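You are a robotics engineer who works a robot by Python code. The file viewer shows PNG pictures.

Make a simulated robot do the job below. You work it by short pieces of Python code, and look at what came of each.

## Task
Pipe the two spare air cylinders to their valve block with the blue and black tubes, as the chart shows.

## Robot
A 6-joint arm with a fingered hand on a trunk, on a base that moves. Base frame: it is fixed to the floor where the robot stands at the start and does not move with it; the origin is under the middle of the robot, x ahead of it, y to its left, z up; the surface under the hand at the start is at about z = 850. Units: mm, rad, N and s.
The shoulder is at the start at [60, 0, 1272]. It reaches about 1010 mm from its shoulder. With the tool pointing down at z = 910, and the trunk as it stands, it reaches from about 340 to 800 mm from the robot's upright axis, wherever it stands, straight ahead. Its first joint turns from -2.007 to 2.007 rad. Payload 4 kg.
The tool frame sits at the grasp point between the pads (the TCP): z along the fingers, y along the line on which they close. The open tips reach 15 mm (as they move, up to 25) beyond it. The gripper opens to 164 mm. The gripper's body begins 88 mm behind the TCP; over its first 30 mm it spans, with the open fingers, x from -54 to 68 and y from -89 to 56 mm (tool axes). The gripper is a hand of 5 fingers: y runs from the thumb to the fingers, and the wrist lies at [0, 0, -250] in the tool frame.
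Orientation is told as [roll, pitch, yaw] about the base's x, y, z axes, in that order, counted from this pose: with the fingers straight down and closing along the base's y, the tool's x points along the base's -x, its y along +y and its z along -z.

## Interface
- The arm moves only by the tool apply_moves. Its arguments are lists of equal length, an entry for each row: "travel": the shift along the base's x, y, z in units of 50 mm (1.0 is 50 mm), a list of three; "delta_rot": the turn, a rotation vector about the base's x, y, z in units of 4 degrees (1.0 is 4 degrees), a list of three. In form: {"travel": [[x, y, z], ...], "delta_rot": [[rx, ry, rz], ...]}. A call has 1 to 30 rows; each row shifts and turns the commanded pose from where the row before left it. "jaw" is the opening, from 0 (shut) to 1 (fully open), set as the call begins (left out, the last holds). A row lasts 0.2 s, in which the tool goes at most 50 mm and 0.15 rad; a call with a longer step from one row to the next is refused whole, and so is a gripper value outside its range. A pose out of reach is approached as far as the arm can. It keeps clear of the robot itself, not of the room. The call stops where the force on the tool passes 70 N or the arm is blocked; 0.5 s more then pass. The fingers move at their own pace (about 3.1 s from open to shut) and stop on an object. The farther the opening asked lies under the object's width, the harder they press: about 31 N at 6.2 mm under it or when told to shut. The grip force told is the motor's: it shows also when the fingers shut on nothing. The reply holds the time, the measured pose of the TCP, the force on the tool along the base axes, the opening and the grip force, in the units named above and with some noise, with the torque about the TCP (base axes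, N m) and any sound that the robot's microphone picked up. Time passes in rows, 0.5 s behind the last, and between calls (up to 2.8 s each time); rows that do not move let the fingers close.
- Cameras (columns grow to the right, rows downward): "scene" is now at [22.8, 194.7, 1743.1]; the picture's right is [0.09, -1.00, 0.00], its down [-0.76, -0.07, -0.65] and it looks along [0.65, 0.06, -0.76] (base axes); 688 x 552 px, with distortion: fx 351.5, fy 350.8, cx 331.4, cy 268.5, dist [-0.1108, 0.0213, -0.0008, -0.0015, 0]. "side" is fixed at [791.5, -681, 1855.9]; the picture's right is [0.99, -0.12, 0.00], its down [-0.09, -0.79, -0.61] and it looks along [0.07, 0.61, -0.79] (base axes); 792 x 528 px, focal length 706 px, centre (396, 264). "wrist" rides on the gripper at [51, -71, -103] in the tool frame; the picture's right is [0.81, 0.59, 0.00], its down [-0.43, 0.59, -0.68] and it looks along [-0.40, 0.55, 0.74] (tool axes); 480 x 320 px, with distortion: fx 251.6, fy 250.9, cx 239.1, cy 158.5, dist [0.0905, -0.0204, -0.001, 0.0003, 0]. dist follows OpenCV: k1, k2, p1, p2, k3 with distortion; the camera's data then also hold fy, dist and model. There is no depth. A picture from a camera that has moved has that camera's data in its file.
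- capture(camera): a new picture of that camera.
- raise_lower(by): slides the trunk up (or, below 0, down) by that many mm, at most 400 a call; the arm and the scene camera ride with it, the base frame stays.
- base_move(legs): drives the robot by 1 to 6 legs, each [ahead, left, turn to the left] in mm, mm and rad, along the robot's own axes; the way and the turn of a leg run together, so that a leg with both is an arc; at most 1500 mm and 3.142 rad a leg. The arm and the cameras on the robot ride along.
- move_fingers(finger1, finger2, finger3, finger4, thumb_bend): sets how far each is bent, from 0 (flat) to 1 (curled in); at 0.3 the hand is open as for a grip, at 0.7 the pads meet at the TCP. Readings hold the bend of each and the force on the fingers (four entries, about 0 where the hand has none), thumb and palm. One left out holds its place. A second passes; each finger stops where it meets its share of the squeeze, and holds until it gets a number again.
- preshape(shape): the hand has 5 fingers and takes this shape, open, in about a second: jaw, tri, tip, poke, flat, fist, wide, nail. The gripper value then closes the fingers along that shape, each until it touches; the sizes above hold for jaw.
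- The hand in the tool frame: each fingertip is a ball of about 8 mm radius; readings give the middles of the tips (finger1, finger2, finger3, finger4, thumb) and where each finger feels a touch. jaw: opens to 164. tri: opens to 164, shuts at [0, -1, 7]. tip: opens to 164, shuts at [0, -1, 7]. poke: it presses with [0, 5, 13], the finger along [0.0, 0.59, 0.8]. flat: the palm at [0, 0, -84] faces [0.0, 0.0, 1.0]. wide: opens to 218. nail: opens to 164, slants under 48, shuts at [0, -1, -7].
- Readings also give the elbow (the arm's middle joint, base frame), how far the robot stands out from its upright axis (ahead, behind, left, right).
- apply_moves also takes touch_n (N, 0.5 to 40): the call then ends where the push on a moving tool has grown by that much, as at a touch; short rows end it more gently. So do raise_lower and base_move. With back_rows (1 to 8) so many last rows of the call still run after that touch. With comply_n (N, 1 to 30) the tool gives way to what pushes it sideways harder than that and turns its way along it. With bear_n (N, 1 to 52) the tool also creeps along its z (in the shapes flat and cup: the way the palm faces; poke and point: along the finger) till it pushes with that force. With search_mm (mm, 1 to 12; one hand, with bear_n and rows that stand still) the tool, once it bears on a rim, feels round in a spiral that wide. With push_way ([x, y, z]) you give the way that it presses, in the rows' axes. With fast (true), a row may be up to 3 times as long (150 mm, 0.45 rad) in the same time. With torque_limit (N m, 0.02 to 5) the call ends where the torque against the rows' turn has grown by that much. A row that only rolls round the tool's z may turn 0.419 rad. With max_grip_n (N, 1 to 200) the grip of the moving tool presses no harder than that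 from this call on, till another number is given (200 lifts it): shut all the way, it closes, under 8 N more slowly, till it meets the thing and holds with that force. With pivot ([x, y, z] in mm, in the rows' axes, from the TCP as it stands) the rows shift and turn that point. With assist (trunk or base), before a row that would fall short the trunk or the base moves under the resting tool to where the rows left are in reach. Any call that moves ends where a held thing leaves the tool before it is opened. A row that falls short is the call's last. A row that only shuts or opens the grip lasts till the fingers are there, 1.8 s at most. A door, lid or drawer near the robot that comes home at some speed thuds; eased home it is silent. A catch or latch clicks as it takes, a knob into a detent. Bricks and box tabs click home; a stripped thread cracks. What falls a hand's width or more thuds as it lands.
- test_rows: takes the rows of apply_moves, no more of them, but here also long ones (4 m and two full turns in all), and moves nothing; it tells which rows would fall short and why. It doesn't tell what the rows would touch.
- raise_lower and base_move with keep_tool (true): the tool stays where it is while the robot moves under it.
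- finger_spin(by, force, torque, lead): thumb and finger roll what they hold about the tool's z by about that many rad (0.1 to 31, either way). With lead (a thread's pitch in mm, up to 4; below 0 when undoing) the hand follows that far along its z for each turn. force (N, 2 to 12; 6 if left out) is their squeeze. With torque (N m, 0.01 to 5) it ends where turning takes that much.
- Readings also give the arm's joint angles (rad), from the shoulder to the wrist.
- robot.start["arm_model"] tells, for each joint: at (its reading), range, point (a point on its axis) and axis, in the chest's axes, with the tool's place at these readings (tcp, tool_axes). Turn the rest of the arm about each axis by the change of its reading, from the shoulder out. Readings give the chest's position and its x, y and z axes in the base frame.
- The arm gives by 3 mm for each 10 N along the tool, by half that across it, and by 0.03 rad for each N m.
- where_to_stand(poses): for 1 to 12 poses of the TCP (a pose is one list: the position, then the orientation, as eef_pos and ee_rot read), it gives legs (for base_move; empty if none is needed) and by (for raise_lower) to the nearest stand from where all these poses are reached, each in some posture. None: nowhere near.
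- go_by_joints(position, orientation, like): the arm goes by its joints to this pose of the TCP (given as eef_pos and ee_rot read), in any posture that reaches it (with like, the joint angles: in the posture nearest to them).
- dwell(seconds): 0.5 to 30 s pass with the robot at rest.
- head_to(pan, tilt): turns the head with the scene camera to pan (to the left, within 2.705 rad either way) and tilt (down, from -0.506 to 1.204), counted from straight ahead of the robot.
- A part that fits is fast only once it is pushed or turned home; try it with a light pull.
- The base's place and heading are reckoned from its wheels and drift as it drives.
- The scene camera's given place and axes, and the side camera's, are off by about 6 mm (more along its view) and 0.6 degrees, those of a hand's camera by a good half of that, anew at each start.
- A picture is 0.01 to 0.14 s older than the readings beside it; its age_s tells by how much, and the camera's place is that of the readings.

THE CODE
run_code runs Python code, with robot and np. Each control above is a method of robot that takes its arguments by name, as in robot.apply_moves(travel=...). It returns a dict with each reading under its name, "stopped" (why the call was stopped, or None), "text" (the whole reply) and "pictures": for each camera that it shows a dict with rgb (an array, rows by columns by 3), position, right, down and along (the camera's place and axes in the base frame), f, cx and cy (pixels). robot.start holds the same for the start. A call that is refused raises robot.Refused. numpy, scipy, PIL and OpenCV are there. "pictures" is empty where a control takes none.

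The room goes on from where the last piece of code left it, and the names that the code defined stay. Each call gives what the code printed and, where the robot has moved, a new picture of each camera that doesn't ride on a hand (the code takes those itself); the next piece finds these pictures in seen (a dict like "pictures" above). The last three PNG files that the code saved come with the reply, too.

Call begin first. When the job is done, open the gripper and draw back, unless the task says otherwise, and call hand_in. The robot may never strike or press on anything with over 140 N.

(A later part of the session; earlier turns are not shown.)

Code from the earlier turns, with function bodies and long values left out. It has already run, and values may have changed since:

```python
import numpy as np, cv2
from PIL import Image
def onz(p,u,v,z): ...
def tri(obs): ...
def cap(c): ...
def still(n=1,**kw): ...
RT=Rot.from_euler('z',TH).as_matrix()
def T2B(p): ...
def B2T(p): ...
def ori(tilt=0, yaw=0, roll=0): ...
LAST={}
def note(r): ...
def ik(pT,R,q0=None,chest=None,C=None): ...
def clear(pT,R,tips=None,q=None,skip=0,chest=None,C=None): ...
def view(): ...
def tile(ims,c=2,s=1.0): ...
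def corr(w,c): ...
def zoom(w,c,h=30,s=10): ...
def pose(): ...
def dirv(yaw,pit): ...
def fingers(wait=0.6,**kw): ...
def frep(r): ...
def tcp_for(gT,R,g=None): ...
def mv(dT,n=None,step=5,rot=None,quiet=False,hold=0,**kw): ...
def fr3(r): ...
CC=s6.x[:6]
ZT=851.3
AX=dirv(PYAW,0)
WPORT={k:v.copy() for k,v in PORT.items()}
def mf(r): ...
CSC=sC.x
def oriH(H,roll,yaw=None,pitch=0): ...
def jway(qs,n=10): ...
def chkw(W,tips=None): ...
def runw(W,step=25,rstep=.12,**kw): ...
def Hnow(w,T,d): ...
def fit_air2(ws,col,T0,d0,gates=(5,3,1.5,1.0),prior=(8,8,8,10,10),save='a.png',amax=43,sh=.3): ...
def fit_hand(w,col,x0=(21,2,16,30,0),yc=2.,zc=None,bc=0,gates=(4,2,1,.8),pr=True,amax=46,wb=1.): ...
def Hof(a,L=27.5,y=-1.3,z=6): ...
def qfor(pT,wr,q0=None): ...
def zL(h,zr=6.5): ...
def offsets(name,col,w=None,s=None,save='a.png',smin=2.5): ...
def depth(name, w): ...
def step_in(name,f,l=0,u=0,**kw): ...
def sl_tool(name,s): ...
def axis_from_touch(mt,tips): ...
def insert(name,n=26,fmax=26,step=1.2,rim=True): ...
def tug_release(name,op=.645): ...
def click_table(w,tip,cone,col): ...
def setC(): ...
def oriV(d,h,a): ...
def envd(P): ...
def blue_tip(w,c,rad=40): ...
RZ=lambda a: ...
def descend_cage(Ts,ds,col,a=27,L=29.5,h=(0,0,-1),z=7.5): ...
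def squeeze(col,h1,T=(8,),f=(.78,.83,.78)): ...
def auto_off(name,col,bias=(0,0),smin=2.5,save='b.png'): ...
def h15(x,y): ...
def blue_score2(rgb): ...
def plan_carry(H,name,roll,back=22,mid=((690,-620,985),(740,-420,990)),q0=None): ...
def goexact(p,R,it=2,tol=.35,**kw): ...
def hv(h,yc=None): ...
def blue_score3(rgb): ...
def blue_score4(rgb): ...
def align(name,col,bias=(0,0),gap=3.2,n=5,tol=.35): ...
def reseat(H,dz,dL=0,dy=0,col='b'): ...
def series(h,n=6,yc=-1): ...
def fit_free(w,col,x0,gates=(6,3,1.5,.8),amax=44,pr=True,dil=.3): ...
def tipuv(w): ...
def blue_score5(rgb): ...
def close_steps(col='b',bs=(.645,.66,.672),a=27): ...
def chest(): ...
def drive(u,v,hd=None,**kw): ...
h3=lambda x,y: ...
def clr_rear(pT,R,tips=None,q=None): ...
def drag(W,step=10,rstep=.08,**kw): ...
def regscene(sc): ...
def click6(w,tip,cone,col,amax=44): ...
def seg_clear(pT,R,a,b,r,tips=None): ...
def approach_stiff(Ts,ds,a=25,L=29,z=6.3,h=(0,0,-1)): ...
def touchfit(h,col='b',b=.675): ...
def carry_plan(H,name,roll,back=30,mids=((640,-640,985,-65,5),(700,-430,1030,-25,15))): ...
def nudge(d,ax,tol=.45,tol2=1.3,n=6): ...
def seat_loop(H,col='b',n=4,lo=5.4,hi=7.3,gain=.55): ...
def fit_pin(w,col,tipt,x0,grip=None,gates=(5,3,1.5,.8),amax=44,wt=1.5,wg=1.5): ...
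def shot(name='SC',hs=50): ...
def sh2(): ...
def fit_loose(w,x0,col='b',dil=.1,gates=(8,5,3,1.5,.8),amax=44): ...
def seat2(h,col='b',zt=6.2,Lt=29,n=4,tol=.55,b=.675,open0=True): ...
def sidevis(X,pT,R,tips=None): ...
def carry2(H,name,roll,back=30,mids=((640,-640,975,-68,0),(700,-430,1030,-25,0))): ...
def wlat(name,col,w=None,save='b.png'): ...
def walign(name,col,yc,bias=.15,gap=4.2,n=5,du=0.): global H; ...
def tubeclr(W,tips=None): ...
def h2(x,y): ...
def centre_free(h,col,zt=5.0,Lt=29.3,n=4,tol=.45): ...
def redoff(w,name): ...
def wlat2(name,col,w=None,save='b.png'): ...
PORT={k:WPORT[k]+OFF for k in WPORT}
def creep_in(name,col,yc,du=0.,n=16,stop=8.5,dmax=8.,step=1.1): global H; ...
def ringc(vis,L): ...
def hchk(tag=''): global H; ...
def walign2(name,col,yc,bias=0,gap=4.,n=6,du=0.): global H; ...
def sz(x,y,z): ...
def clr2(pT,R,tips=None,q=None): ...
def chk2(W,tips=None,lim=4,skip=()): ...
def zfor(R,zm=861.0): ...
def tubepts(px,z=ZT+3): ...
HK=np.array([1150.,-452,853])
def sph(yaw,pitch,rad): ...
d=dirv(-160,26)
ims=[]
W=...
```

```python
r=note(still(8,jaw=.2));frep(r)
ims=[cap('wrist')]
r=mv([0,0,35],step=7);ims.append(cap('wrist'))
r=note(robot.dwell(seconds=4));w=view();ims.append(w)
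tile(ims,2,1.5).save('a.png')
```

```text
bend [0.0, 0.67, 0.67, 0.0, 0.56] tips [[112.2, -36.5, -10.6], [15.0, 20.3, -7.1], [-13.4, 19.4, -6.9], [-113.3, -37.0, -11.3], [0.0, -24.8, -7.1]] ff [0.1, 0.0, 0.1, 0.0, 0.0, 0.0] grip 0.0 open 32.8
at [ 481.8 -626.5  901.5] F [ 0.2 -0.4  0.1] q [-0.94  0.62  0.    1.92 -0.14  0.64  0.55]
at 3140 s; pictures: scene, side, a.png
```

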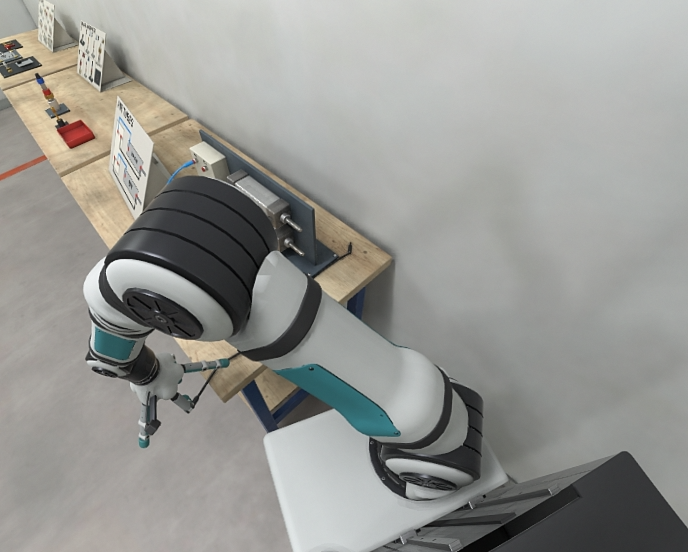

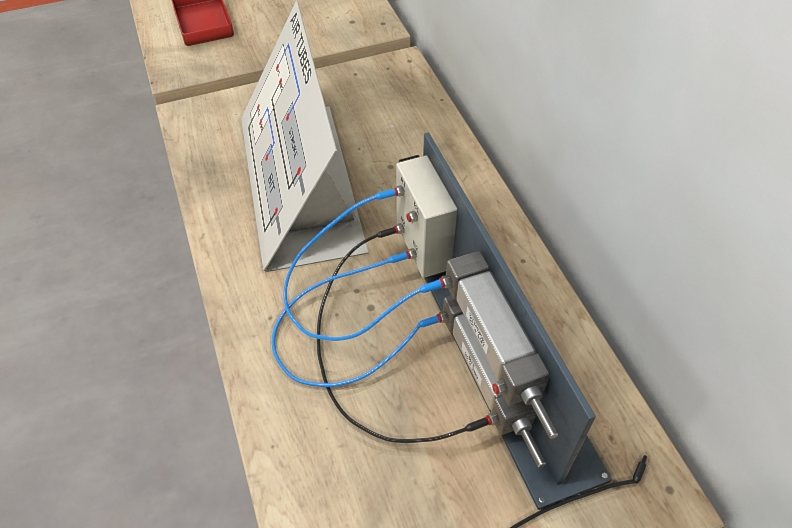

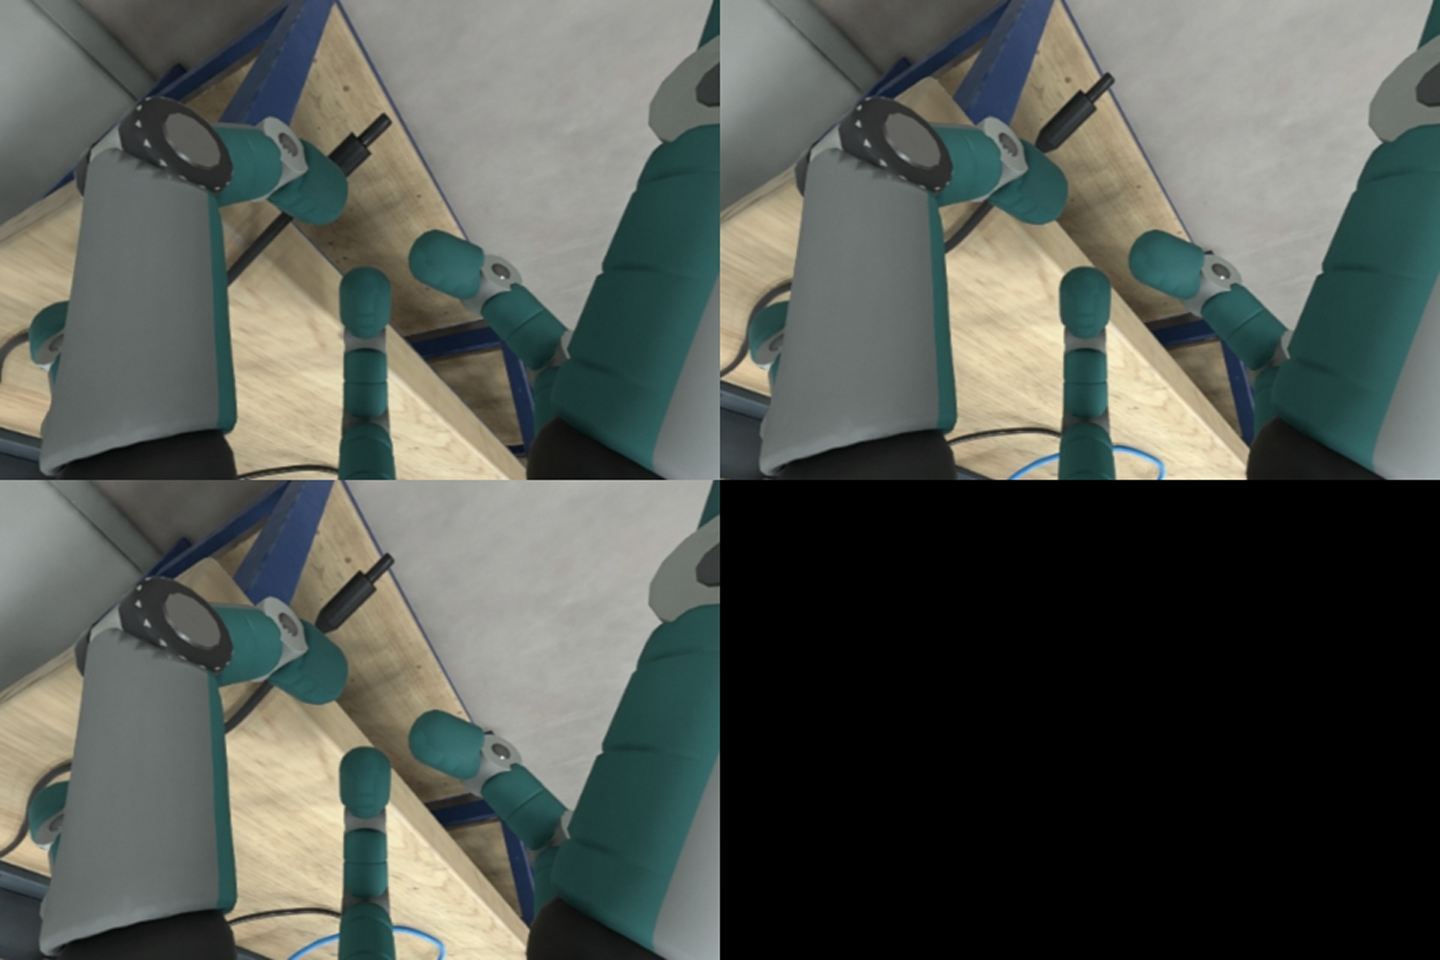

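```python
W=[(np.array([490,-630,980]),ori(0,9)),(np.array([500,-640,1060]),ori(0,9))]
chk2(W,skip=('table',));r=runw(W,step=25)
r=note(robot.preshape(shape='jaw'));r=note(still(12,jaw=.25));setC()
print([l for l in LAST['text'].split('\n') if 'stand' in l.lower() or 'out' in l.lower()][:3])
r=drive(380,-1120)
if not r['stopped']: r=drive(60,-900,35)
print(pose()[0])
```

```text
way {'table': 64, 'foot': 337, 'plate': 358, 'cyl': 293, 'wall': 459} ikerr 0.0 margin 0.51 min|q5| 0.66 [-0.89  0.26  0.    1.97  0.    0.91  0.38]
at [ 501.  -639.6 1060.7] F [ 0.9 -0.6 -0.7] err [1.  0.4 0.7] rot 0.46deg q [-0.88  0.25  0.    1.98  0.    0.9   0.39] 
bend [1.0, 0.65, 0.65, 0.56, 0.64] tips [[-20.1, 6.3, -47.3], [10.1, 15.2, 6.6], [-11.1, 14.6, 5.4], [-34.8, -10.8, 6.3], [0.5, -19.8, 6.7]] ff [0.1, 0.1, 0.0, 0.0, 0.1, 0.0] grip 0.1 open 47.7
['stands out: [422.0, 337.0, 425.0, 320.0]']
chest [  390. -1124.  1198.] hd 70.8 
chest [  69. -901. 1197.] hd 35.9 
[ 143.79 -397.18 1059.22]
at 3166 s; pictures: scene, side
```

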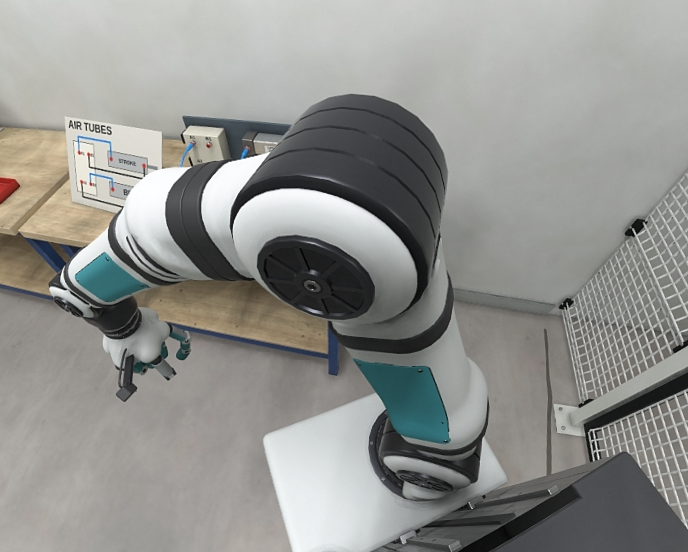

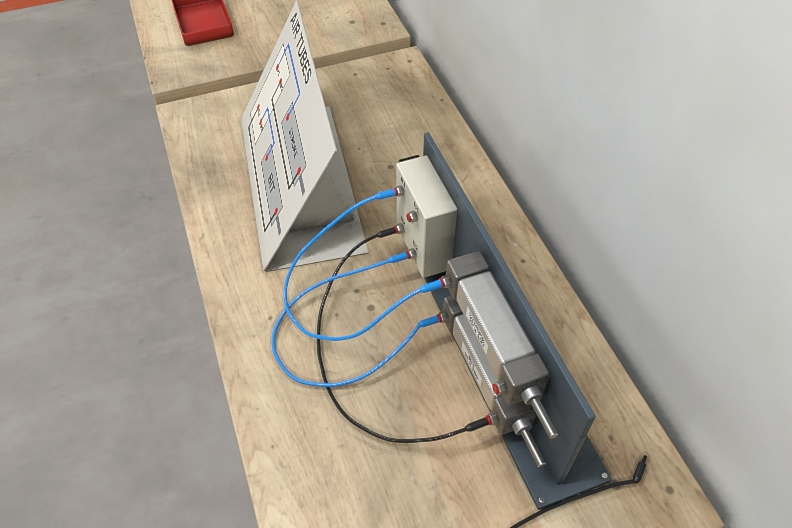

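```python
ds=dirv(-168,-25);Ts=np.array([465,-640,825.]);Rg=oriV(ds,(0,0,-1),12);pg=tcp_for(Ts-ds*29,Rg,np.array([0,-1.5,6.3]))
print((RT.T@Rg).round(2),pg)
Ht=Hof(18,29,-1.3,6.2)
for cu,cv_,cz in [(135,-275,1048),(120,-275,1048),(100,-300,1048),(135,-275,1118)]:
    ch=T2B([cu,cv_,cz]);C_=RT.copy()
    try:
        print((cu,cv_,cz),ik(pg,Rg,[.8,.5,0,2,0,.6,-1.2],chest=ch,C=C_))
        for rl in (0,15,30):
            Rp=oriH(Ht,rl);print('   ',rl,ik(tcp_for(PORT['B1']+AX*14,Rp,Ht[:3]),Rp,[-.2,.5,0,1.5,0,1,1.5],chest=ch,C=C_))
    except Exception as e: print(e)
```

```text
[[-0.95 -0.21  0.22]
 [-0.2   0.98  0.05]
 [-0.22  0.   -0.97]] [ 489.01 -633.36  843.39]
(135, -275, 1048) (array([ 0.99,  0.32,  0.  ,  2.12,  0.35,  0.65, -3.05]), np.float64(7.200767064882781e-14))
    0 (array([-0.26,  0.51,  0.  ,  1.34, -0.08,  0.99,  1.82]), np.float64(3.1593098882051323e-13))
    15 (array([-0.15,  0.49,  0.  ,  1.4 ,  0.26,  0.92,  1.6 ]), np.float64(3.7115729561651857e-13))
    30 (array([-0.06,  0.49,  0.  ,  1.45,  0.62,  0.93,  1.36]), np.float64(3.9137759808088673e-13))
(120, -275, 1048) (array([ 0.97,  0.34,  0.  ,  2.09,  0.35,  0.65, -3.02]), np.float64(1.5603268411031384e-13))
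    0 (array([-0.25,  0.56,  0.  ,  1.27, -0.08,  1.01,  1.81]), np.float64(2.318582441871295e-13))
    15 (array([-0.15,  0.53,  0.  ,  1.33,  0.26,  0.95,  1.61]), np.float64(1.2038426539639253e-13))
    30 (array([-0.05,  0.54,  0.  ,  1.39,  0.62,  0.95,  1.37]), np.float64(1.6358666135273498e-13))
(100, -300, 1048) (array([ 0.9 ,  0.32,  0.  ,  2.11,  0.35,  0.63, -2.95]), np.float64(2.6552786440516993e-13))
    0 (array([-0.28,  0.64,  0.  ,  1.13, -0.09,  1.06,  1.84]), np.float64(1.6656871961464268e-13))
    15 (array([-0.19,  0.61,  0.  ,  1.22,  0.24,  0.98,  1.66]), np.float64(8.524341816128171e-13))
    30 (array([-0.09,  0.6 ,  0.  ,  1.28,  0.59,  0.96,  1.44]), np.float64(1.350357231800433e-13))
(135, -275, 1118) (array([ 0.99,  0.48,  0.  ,  2.12,  0.45,  0.5 , -3.16]), np.float64(1.8962024353635518e-13))
    0 (array([-0.26,  0.57,  0.  ,  1.43, -0.09,  0.84,  1.84]), np.float64(2.9717928325723407e-13))
    15 (array([-0.15,  0.55,  0.  ,  1.49,  0.3 ,  0.78,  1.55]), np.float64(1.2218687618432641e-13))
    30 (array([-0.06,  0.56,  0.  ,  1.53,  0.7 ,  0.82,  1.24]), np.float64(3.744889617080026e-13))
at 3166 s; pictures: none, as the robot has not moved
```

```python
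r=drive(-60,-480,0)
r=note(robot.raise_lower(by=1048-chest()[0][2]));print(chest(),pose()[0])
r=note(robot.head_to(pan=0.0,tilt=0.75))
sc=cap('scene');o=regscene(sc)
Image.fromarray(cv2.resize(sc['rgb'],None,fx=2,fy=2,interpolation=cv2.INTER_CUBIC)).save('a.png')
```

```text
chest [ -57. -487. 1198.] hd -0.8 
(array([ -60.48, -486.  , 1049.3 ]), np.float64(-0.7301884868728697)) [ 304.03 -127.82  910.92]
SR [-18.    4.4   0. ] 1.6
at 3174 s; pictures: scene, side, a.png
```

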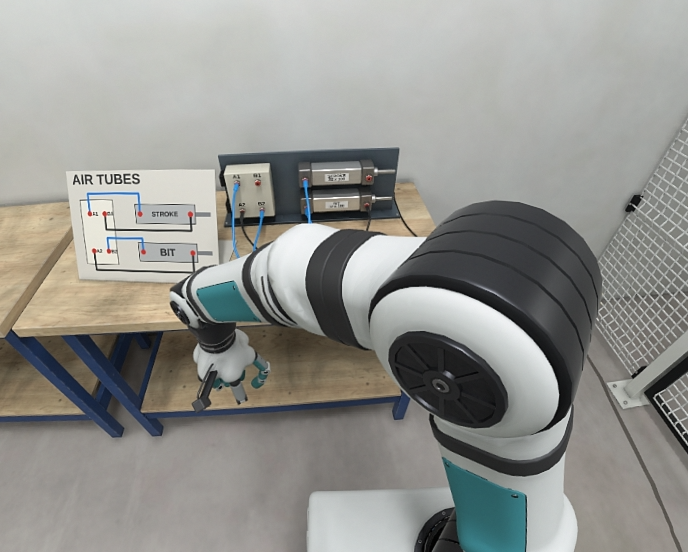

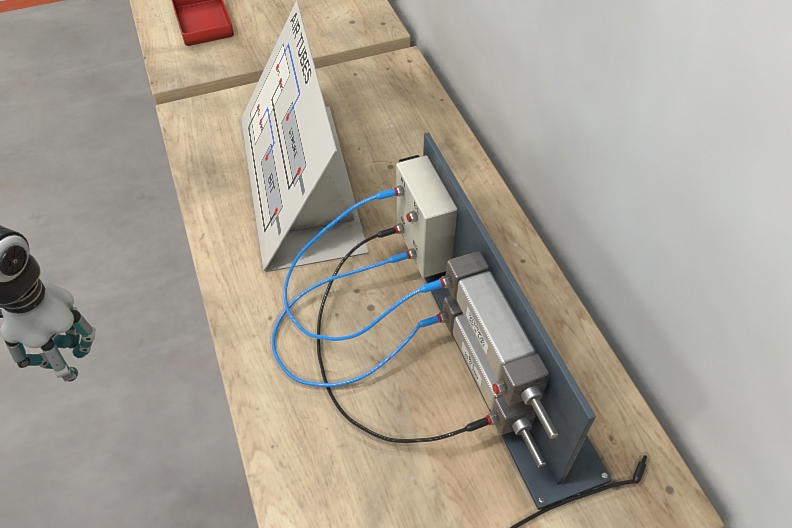

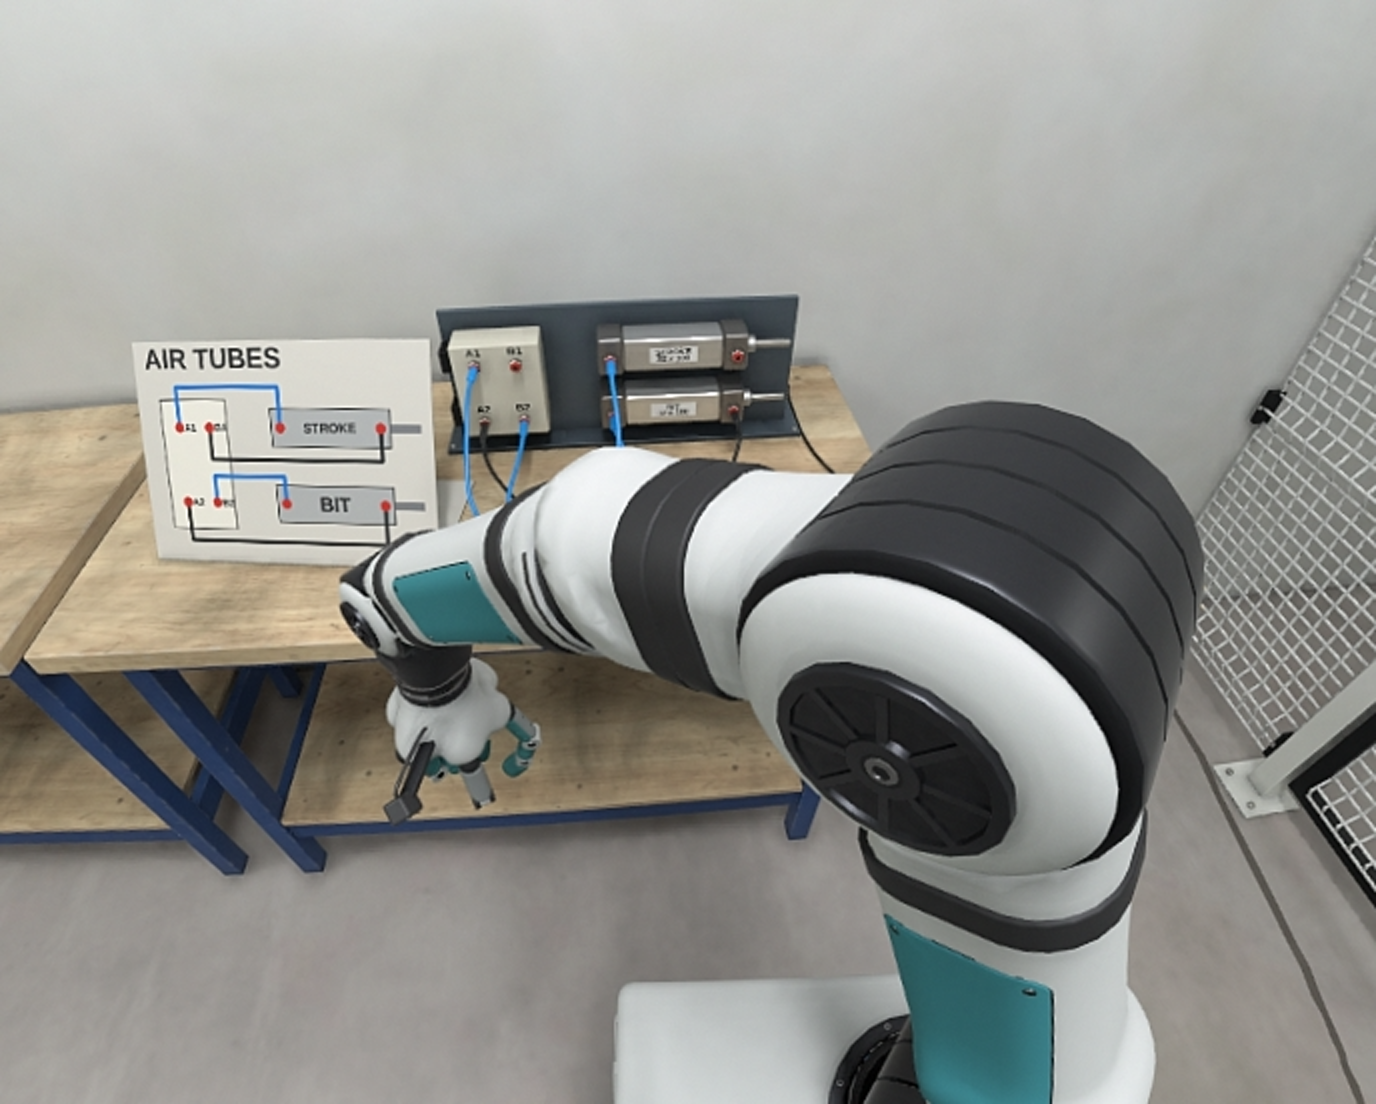

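```python
OFF=np.array([-21.,1.4,0]);PORT={k:WPORT[k]+OFF for k in WPORT};SK=[PORT['B1']]
Ts=np.array([467,-657,825.]);Rg=oriV(ds,(0,0,-1),12);pg=tcp_for(Ts-ds*29,Rg,np.array([0,-1.5,6.3]));zt=B2T(Rg[:,2])
ph=pg-zt*70+np.array([20,0,0])
q1,e=ik(ph,Rg,[.3,.3,0,2,0,.7,-2.3]);print(q1,e)
qm=qfor([430,-430,960],(0.05,.85,-1.2));print(qm)
W=jway([LAST['joint angles'],qm,q1])
if chkw(W): r=runw(W,step=30,rstep=.14)
r=note(robot.dwell(seconds=1));w1=view();Image.fromarray(cv2.resize(w1['rgb'],None,fx=2,fy=2,interpolation=cv2.INTER_CUBIC)).save('a.png')
```

```text
[ 0.37  0.29  0.    1.96  0.19  0.72 -2.3 ] 1.882126615928728e-13
[-0.12  0.02  0.    2.14  0.05  0.85 -1.2 ]
way {'table': 60, 'panel': 375, 'fit': 365, 'chart': 315, 'wall': 635} ikerr 0.0 margin 0.34 min|q5| 0.72 qend [ 0.37  0.29  0.    1.96  0.19  0.72 -2.3 ]
at [ 494.2 -653.3  910.4] F [0.1 0.4 0.3] err [-1.4  0.3 -1.2] rot 0.53deg q [ 0.37  0.28  0.    1.97  0.19  0.72 -2.3 ]
at 3181 s; pictures: scene, side, a.png
```

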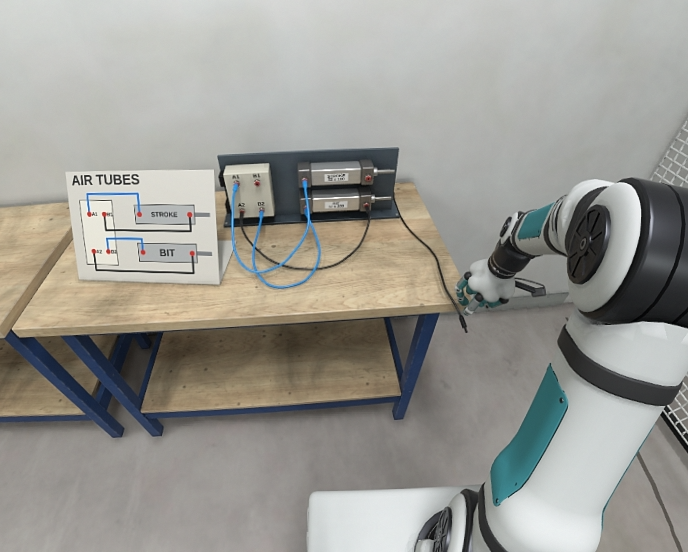

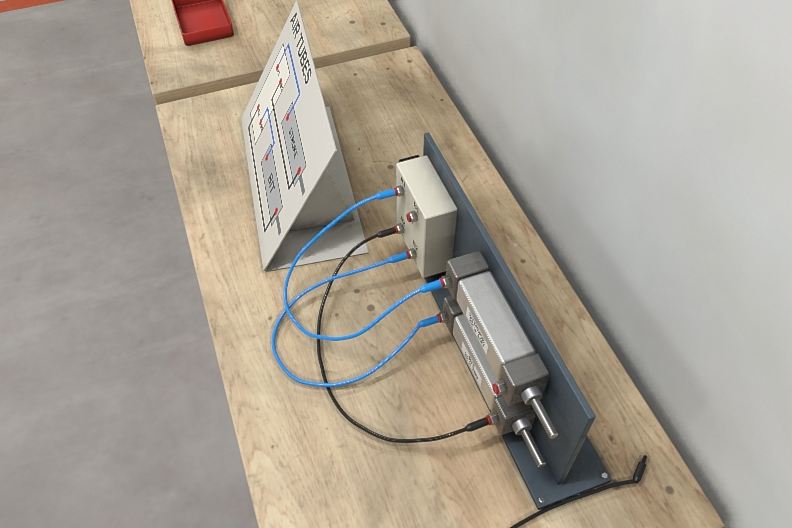

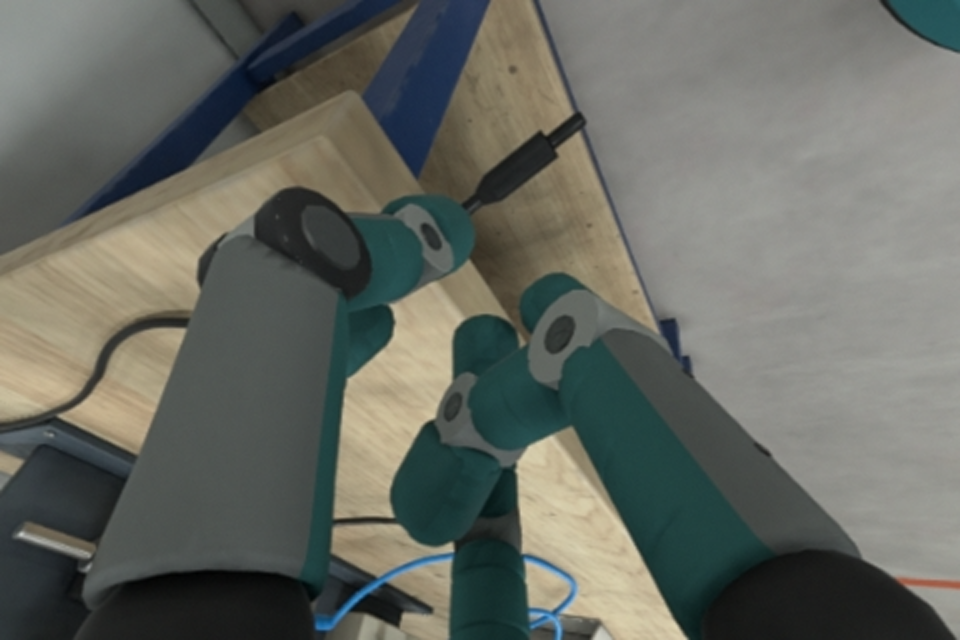

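```python
sc=cap('scene');ps=corr(sc,CSC);p=corr(w1,CC)
a,e=tri([(p,*h2(582,119)),(ps,466,332)]);b,e2=tri([(p,*h2(476,200)),(ps,461,317)]);a=B2T(a);b=B2T(b);print(a,b,e,e2,np.linalg.norm(a-b))
Ts,ds=fit_air2([w1],'g',a,(a-b)/np.linalg.norm(a-b))
ws=[w1]
def vpose(hv,back=55,a_=12,lat=0):
    Rv=oriV(ds,hv,a_);g=Ts-ds*45
    return tcp_for(g,Rv,np.array([0,-8+lat,6.3+back])),Rv
for hv in [(0,-.55,-1),(0,.35,-1)]:
    x=vpose(hv)
    if chkw([x]):
        r=runw([x],step=15,rstep=.1);r=note(robot.dwell(seconds=.8));ws.append(view())
Ts,ds=fit_air2(ws,'g',Ts,ds)
print('yaw %.1f pitch %.1f'%(np.degrees(np.arctan2(ds[1],ds[0])),np.degrees(np.arcsin(ds[2]))))
```

```text
[ 474.03 -651.9   823.49] [ 512.87 -644.56  840.49] [0.19, 0.19] [3.77, 3.77] 43.02873730252216
air: tip [ 474.2 -651.5  821.5] dir [-0.91 -0.22 -0.35] n [76] shift [-0.  -0.   0.  -0.1]
way {'table': 37, 'panel': 362, 'fit': 357, 'chart': 491, 'wall': 631} ikerr 0.0 margin 0.48 min|q5| 0.58 qend [-0.01  0.32  0.    2.08 -0.84  0.68 -1.  ]
at [ 502.6 -603.7  885.9] F [ 0.   0.7 -0.7] err [ 0.7  2.4 -0.2] rot 0.40deg q [-0.01  0.31  0.    2.09 -0.84  0.67 -0.99] 
way {'table': 35, 'panel': 360, 'fit': 362, 'chart': 547, 'wall': 612} ikerr 0.0 margin 0.32 min|q5| 0.60 qend [ 0.46  0.52  0.    1.68  0.38  1.09 -2.58]
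at [ 508.5 -655.9  897.8] F [-0.5 -0.5  0.3] err [-1.1 -0.1  0.7] rot 0.36deg q [ 0.46  0.51  0.    1.68  0.38  1.1  -2.58] 
air: tip [ 474.4 -653.   823.1] dir [-0.9  -0.2  -0.39] n [76, 93, 78] shift [ 0.6 -0.5 -0.1 -0.4  0.3 -0.  -0.2  0.2  0.1 -0.2]
yaw -167.5 pitch -23.0
at 3188 s; pictures: scene, side, a.png
```

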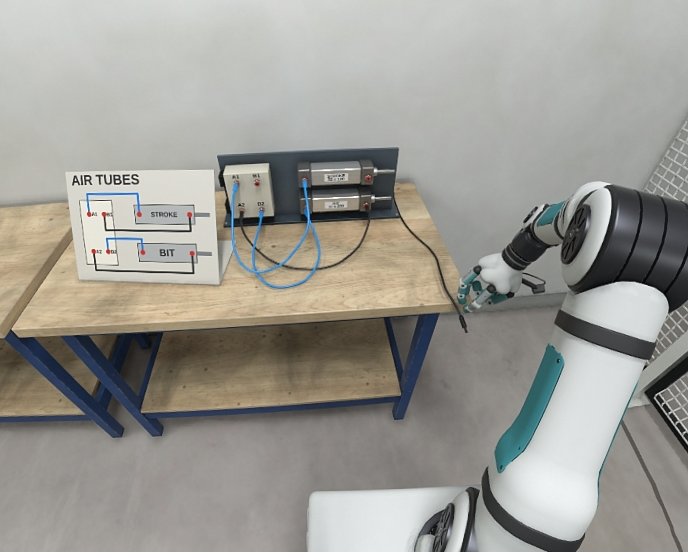

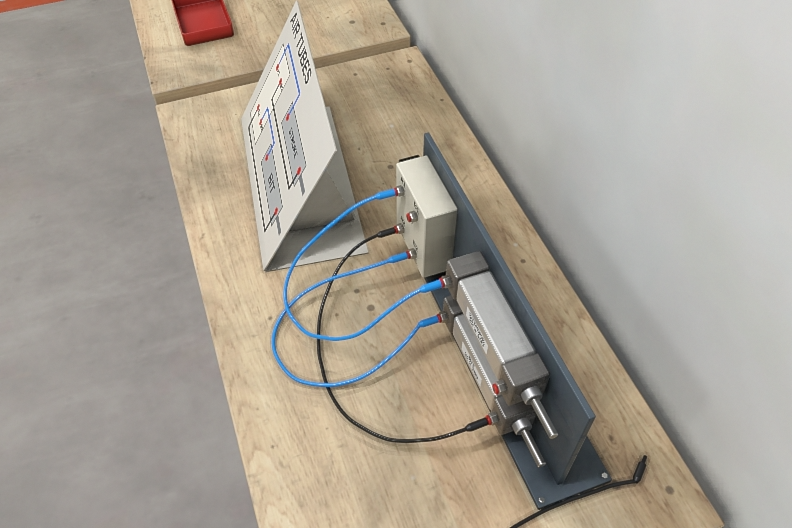

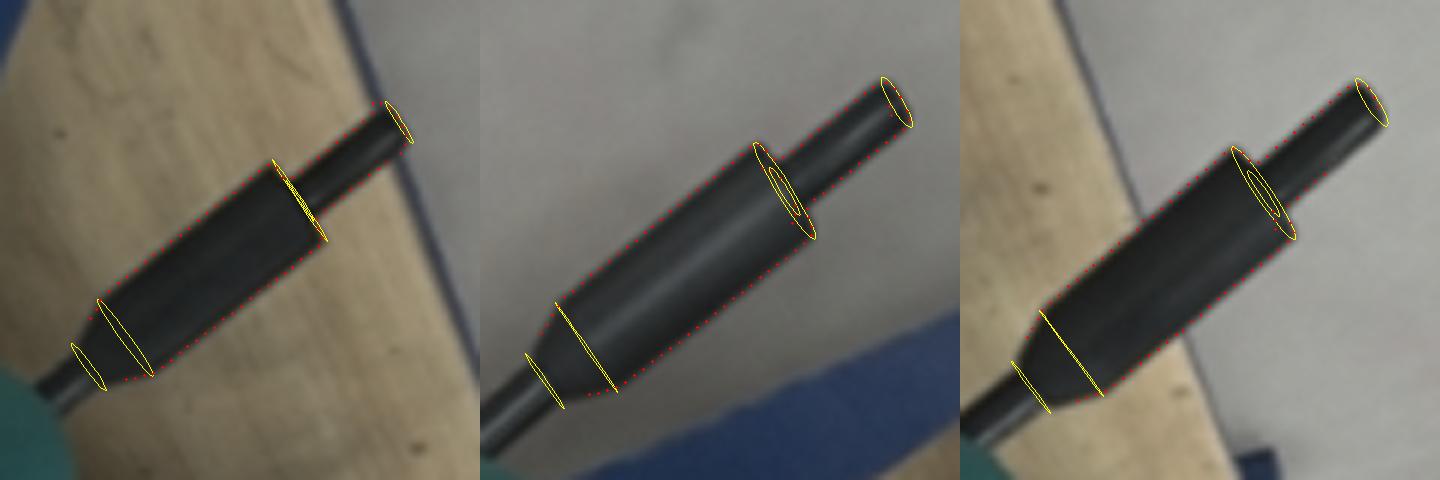

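```python
p=corr(w1,CC);print([B2T(onz(p,*h2(*x),ZT)).round(1) for x in [(322,136),(420,268)]])
A_=12
Rg=oriV(ds,(0,0,-1),A_)@RZ(1.);pg=tcp_for(Ts-ds*29,Rg,np.array([0,-1.5,6.3]));zt=B2T(Rg[:,2])
print(pg,clear(pg,Rg),[(pg+RT.T@Rg@np.array(t)).round(0) for t in LAST['fingertips']])
W=[(pg-zt*50,Rg)]
if chkw(W): r=runw(W,step=12,rstep=.08)
if clear(pg,Rg)['table']>1:
    Rg,pg,wx=approach_stiff(Ts,ds,a=A_)
    COL='g';FH=dict(wb=.4)
    w=view();h0=Hnow(w,Ts,ds);print('pred',h0.round(1),zL(h0))
    h,im=fit_free(w,'g',h0);print(zL(h));Image.fromarray(im).save('a.png')
    Image.fromarray(cv2.resize(w['rgb'],None,fx=2,fy=2,interpolation=cv2.INTER_CUBIC)).save('b.png');fr3(LAST)
```

```text
[array([ 551.4, -687.9,  851.3]), array([ 549.3, -624.7,  851.3])]
[ 499.01 -645.98  840.6 ] {'table': 6, 'panel': 366, 'fit': 385, 'chart': 594, 'wall': 630} [array([ 508., -638.,  891.]), array([ 487., -633.,  832.]), array([ 508., -629.,  837.]), array([ 536., -651.,  841.]), array([ 504., -665.,  834.])]
way {'table': 37, 'panel': 365, 'fit': 382, 'chart': 602, 'wall': 619} ikerr 0.0 margin 0.42 min|q5| 0.69 qend [ 0.35  0.31  0.    1.98  0.16  0.69 -2.25]
at [ 491.5 -647.3  889.1] F [ 0.  -0.3 -0.3] err [ 1.8  0.8 -0.6] rot 0.20deg q [ 0.35  0.31  0.    1.98  0.16  0.69 -2.25] 
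way {'table': 6, 'panel': 366, 'fit': 385, 'chart': 594, 'wall': 630} ikerr 0.0 margin 0.59 min|q5| 0.59 qend [ 0.34  0.42  0.    1.98  0.18  0.59 -2.27]
at [ 491.3 -648.9  875.2] F [-0.4  0.3 -0.1] err [-1.3 -0.  -0.8] rot 0.29deg q [ 0.36  0.34  0.    1.99  0.18  0.67 -2.19] 
at [ 499.4 -647.5  845.7] F [-0.4 -0.2 -0.5] err [0.7 0.  2.2] rot 0.37deg q [ 0.34  0.41  0.    1.98  0.18  0.61 -2.17] 
at [ 497.3 -644.7  839.6] F [-3.2 -0.5  0.9] err [-1.7  1.2 -1. ] rot 0.56deg q [ 0.34  0.41  0.    1.99  0.19  0.58 -2.27] STOP stopped in row 4: the force on the tool changed by as much as was asked; the commanded pose now lies on the row's line, as far along as the tool got
pred [27.1 -1.8 12.  11.7 -1.3] (np.float64(6.400755204911153), np.float64(27.614975803569667))
free: tip [25.6  3.1 19.1] a 11.9 b 0.3 axis at x=0 [ 0.   3.  13.7] len 26.2 n 193 dil -0.03
(np.float64(13.70502474608422), np.float64(27.68151929182057))
open 47.7 grip 1.3 tips [[10.1, 15.2, 6.6], [-11.1, 14.6, 5.4], [0.5, -19.8, 6.7]] ff [0.0, 0.0, 0.1, 2.8, 0.1, 0.1] F [-2.3 -0.7  0.9] ['touch: [-, -, -, [-51.9, -16.1, 0.4], -]']
at 3196 s; pictures: scene, side, a.png, b.png
```

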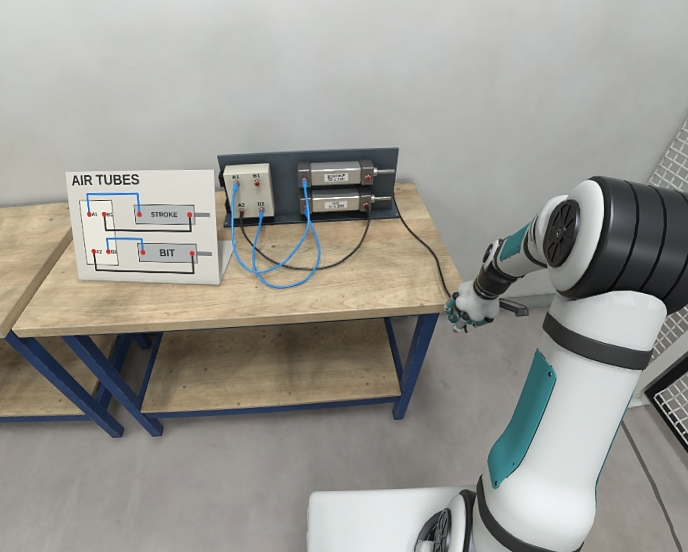

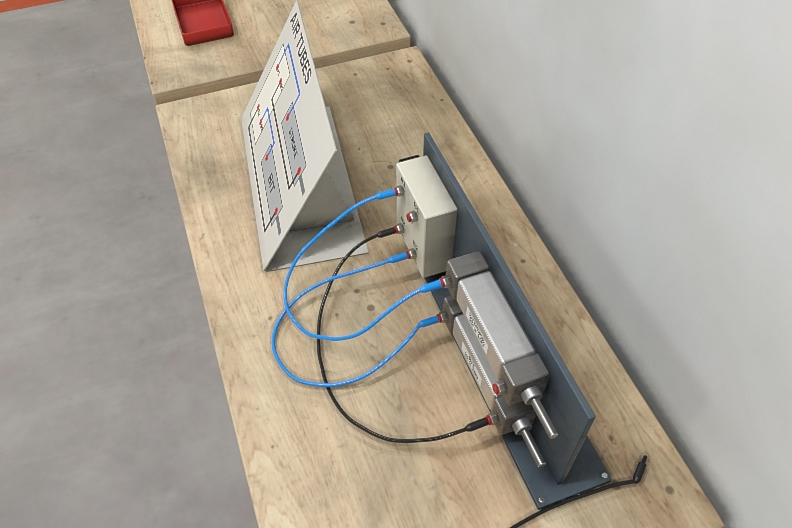

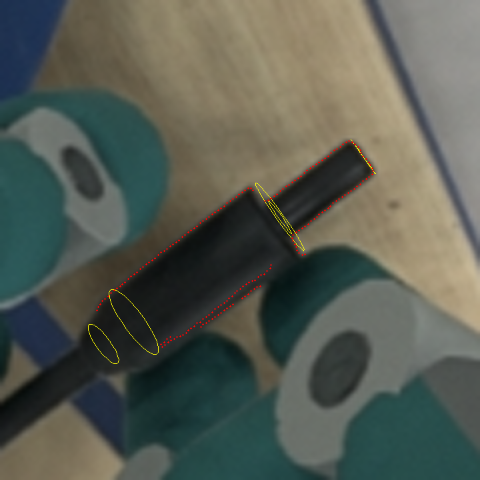

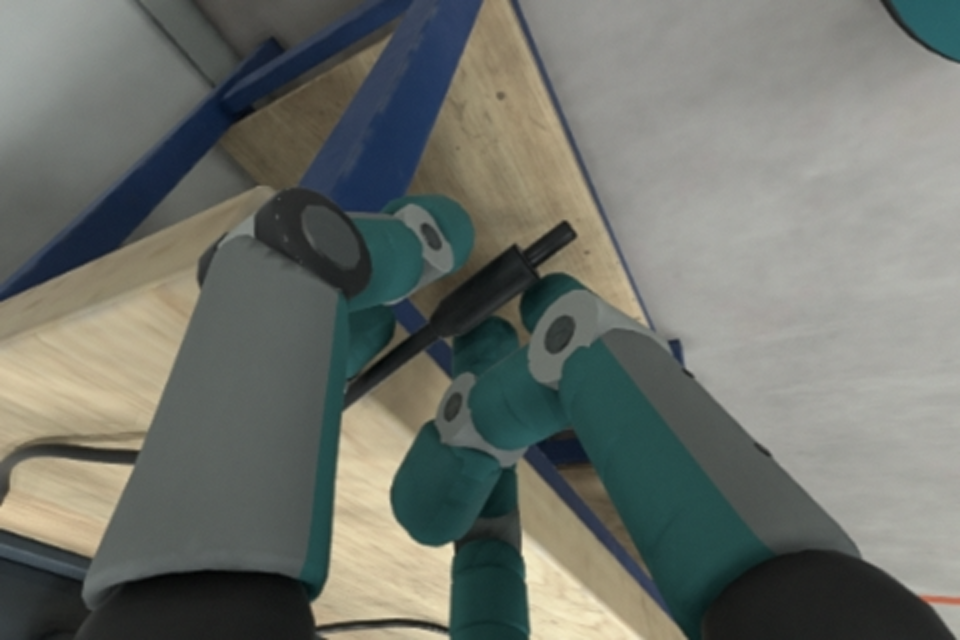

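```python
r=mv([-2.2,-0.4,0],step=1.2,hold=3);fr3(r)
w=view();h0=Hnow(w,Ts,ds);print('pred',h0.round(1),zL(h0))
h,im=fit_hand(w,'g',x0=h0,yc=-1.5,gates=(3,2,1.2,.8));print(zL(h));Image.fromarray(im).save('a.png')
```

```text
at [ 495.7 -645.7  841.3] F [ 0.1  1.  -0.8] q [ 0.34  0.41  0.    1.99  0.18  0.59 -2.26] 
open 47.7 grip 0.1 tips [[10.1, 15.2, 6.6], [-11.1, 14.6, 5.4], [0.5, -19.8, 6.7]] ff [0.0, 0.0, 0.0, 0.0, 0.1, 0.0] F [ 0.1  1.  -0.8] []
pred [25.3 -3.  13.7 12.2 -1.3] (np.float64(8.24750528959478), np.float64(26.239117894395143))
in hand: tip [25.  -1.5 16.2] a 13.8 b 0.1 axis at x=0 [ 0.  -1.5 10.1] len 25.7 n 191 dil 0.01
(np.float64(10.077109793976112), np.float64(26.552890118905278))
at 3198 s; pictures: scene, side, a.png
```

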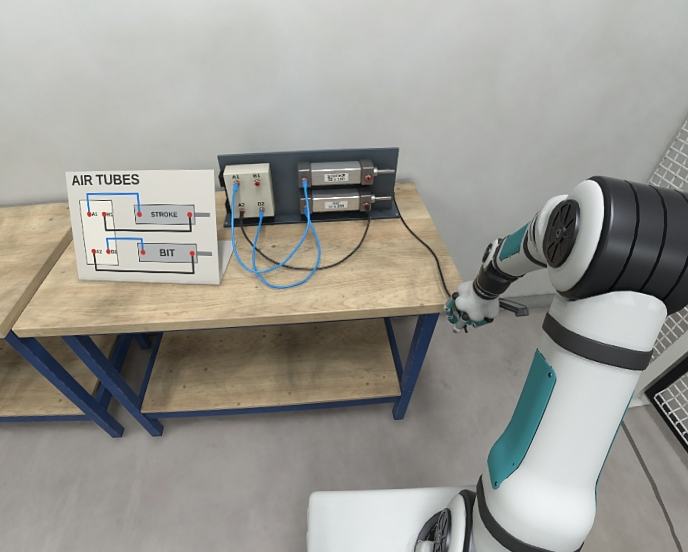

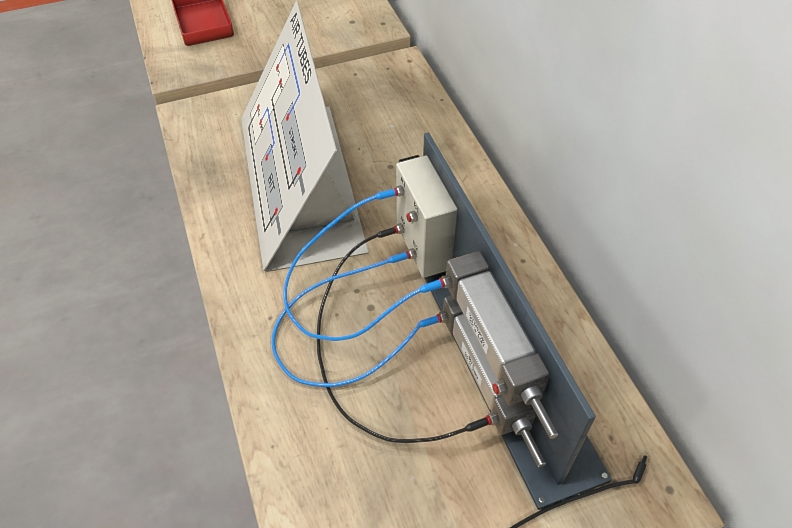

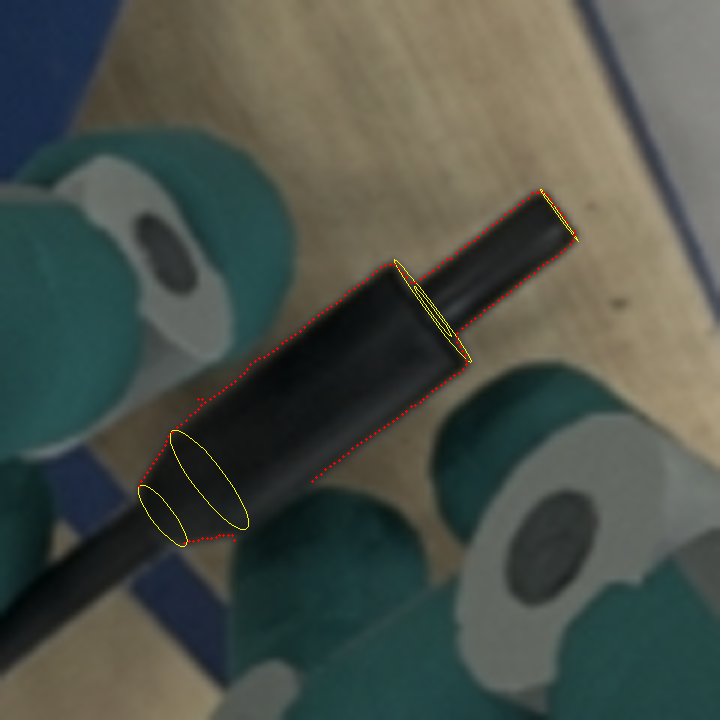

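```python
r=mv([-.5,0,-1.5],step=1,hold=3,quiet=True)
r=fingers(finger2=.665,finger3=.665,thumb_bend=.668,wait=.8)
r=fingers(finger2=.70,finger3=.70,thumb_bend=.70,wait=1);fr3(r)
ims=[zoom(cap('wrist'),(255,135),60,4)]
r=mv([-15,-3,-6],step=2,hold=2);fr3(r);ims.append(zoom(cap('wrist'),(255,135),60,4))
r=fingers(finger2=.64,finger3=.64,thumb_bend=.635,wait=3);w=view();ims.append(zoom(w,(255,135),60,4))
tile(ims,3).save('b.png')
h,im=fit_hand(w,'g',x0=h,yc=-1.5,gates=(8,5,3,1.5,.8));print(zL(h));Image.fromarray(im).save('a.png')
```

```text
open 46.6 grip 6.0 tips [[8.9, 11.5, 9.5], [-7.8, 11.6, 8.8], [-0.2, -10.7, 8.7]] ff [0.0, 2.2, 1.9, 3.9, 4.3, 0.0] F [-3.5 -0.8  1.5] ['touch: [-, [8.3, 5.7, 9.1], [-7.5, 5.9, 6.9], [-54.4, -16.4, -2.1], [0.1, -5.7, 7.6]]']
at [ 481.1 -649.2  831.8] F [ 0.2 -0.7  0.2] q [ 0.36  0.4   0.    2.03  0.19  0.56 -2.29] 
open 44.0 grip 7.2 tips [[8.7, 14.6, 11.5], [-7.5, 14.7, 10.8], [0.9, -7.6, 7.5]] ff [0.1, 3.7, 3.5, 0.1, 7.5, 0.1] F [ 0.2 -0.7  0.2] ['touch: [-, [9.2, 9.4, 8.8], [-7.3, 9.0, 5.9], -, [1.1, -3.4, 6.0]]']
in hand: tip [25.8 -1.8 20.4] a 23.3 b -1.2 axis at x=0 [ 0.  -1.2  9.3] len 28.1 n 165 dil -0.68
(np.float64(9.320483933831392), np.float64(29.165381152237995))
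at 3211 s; pictures: scene, side, b.png, a.png
```

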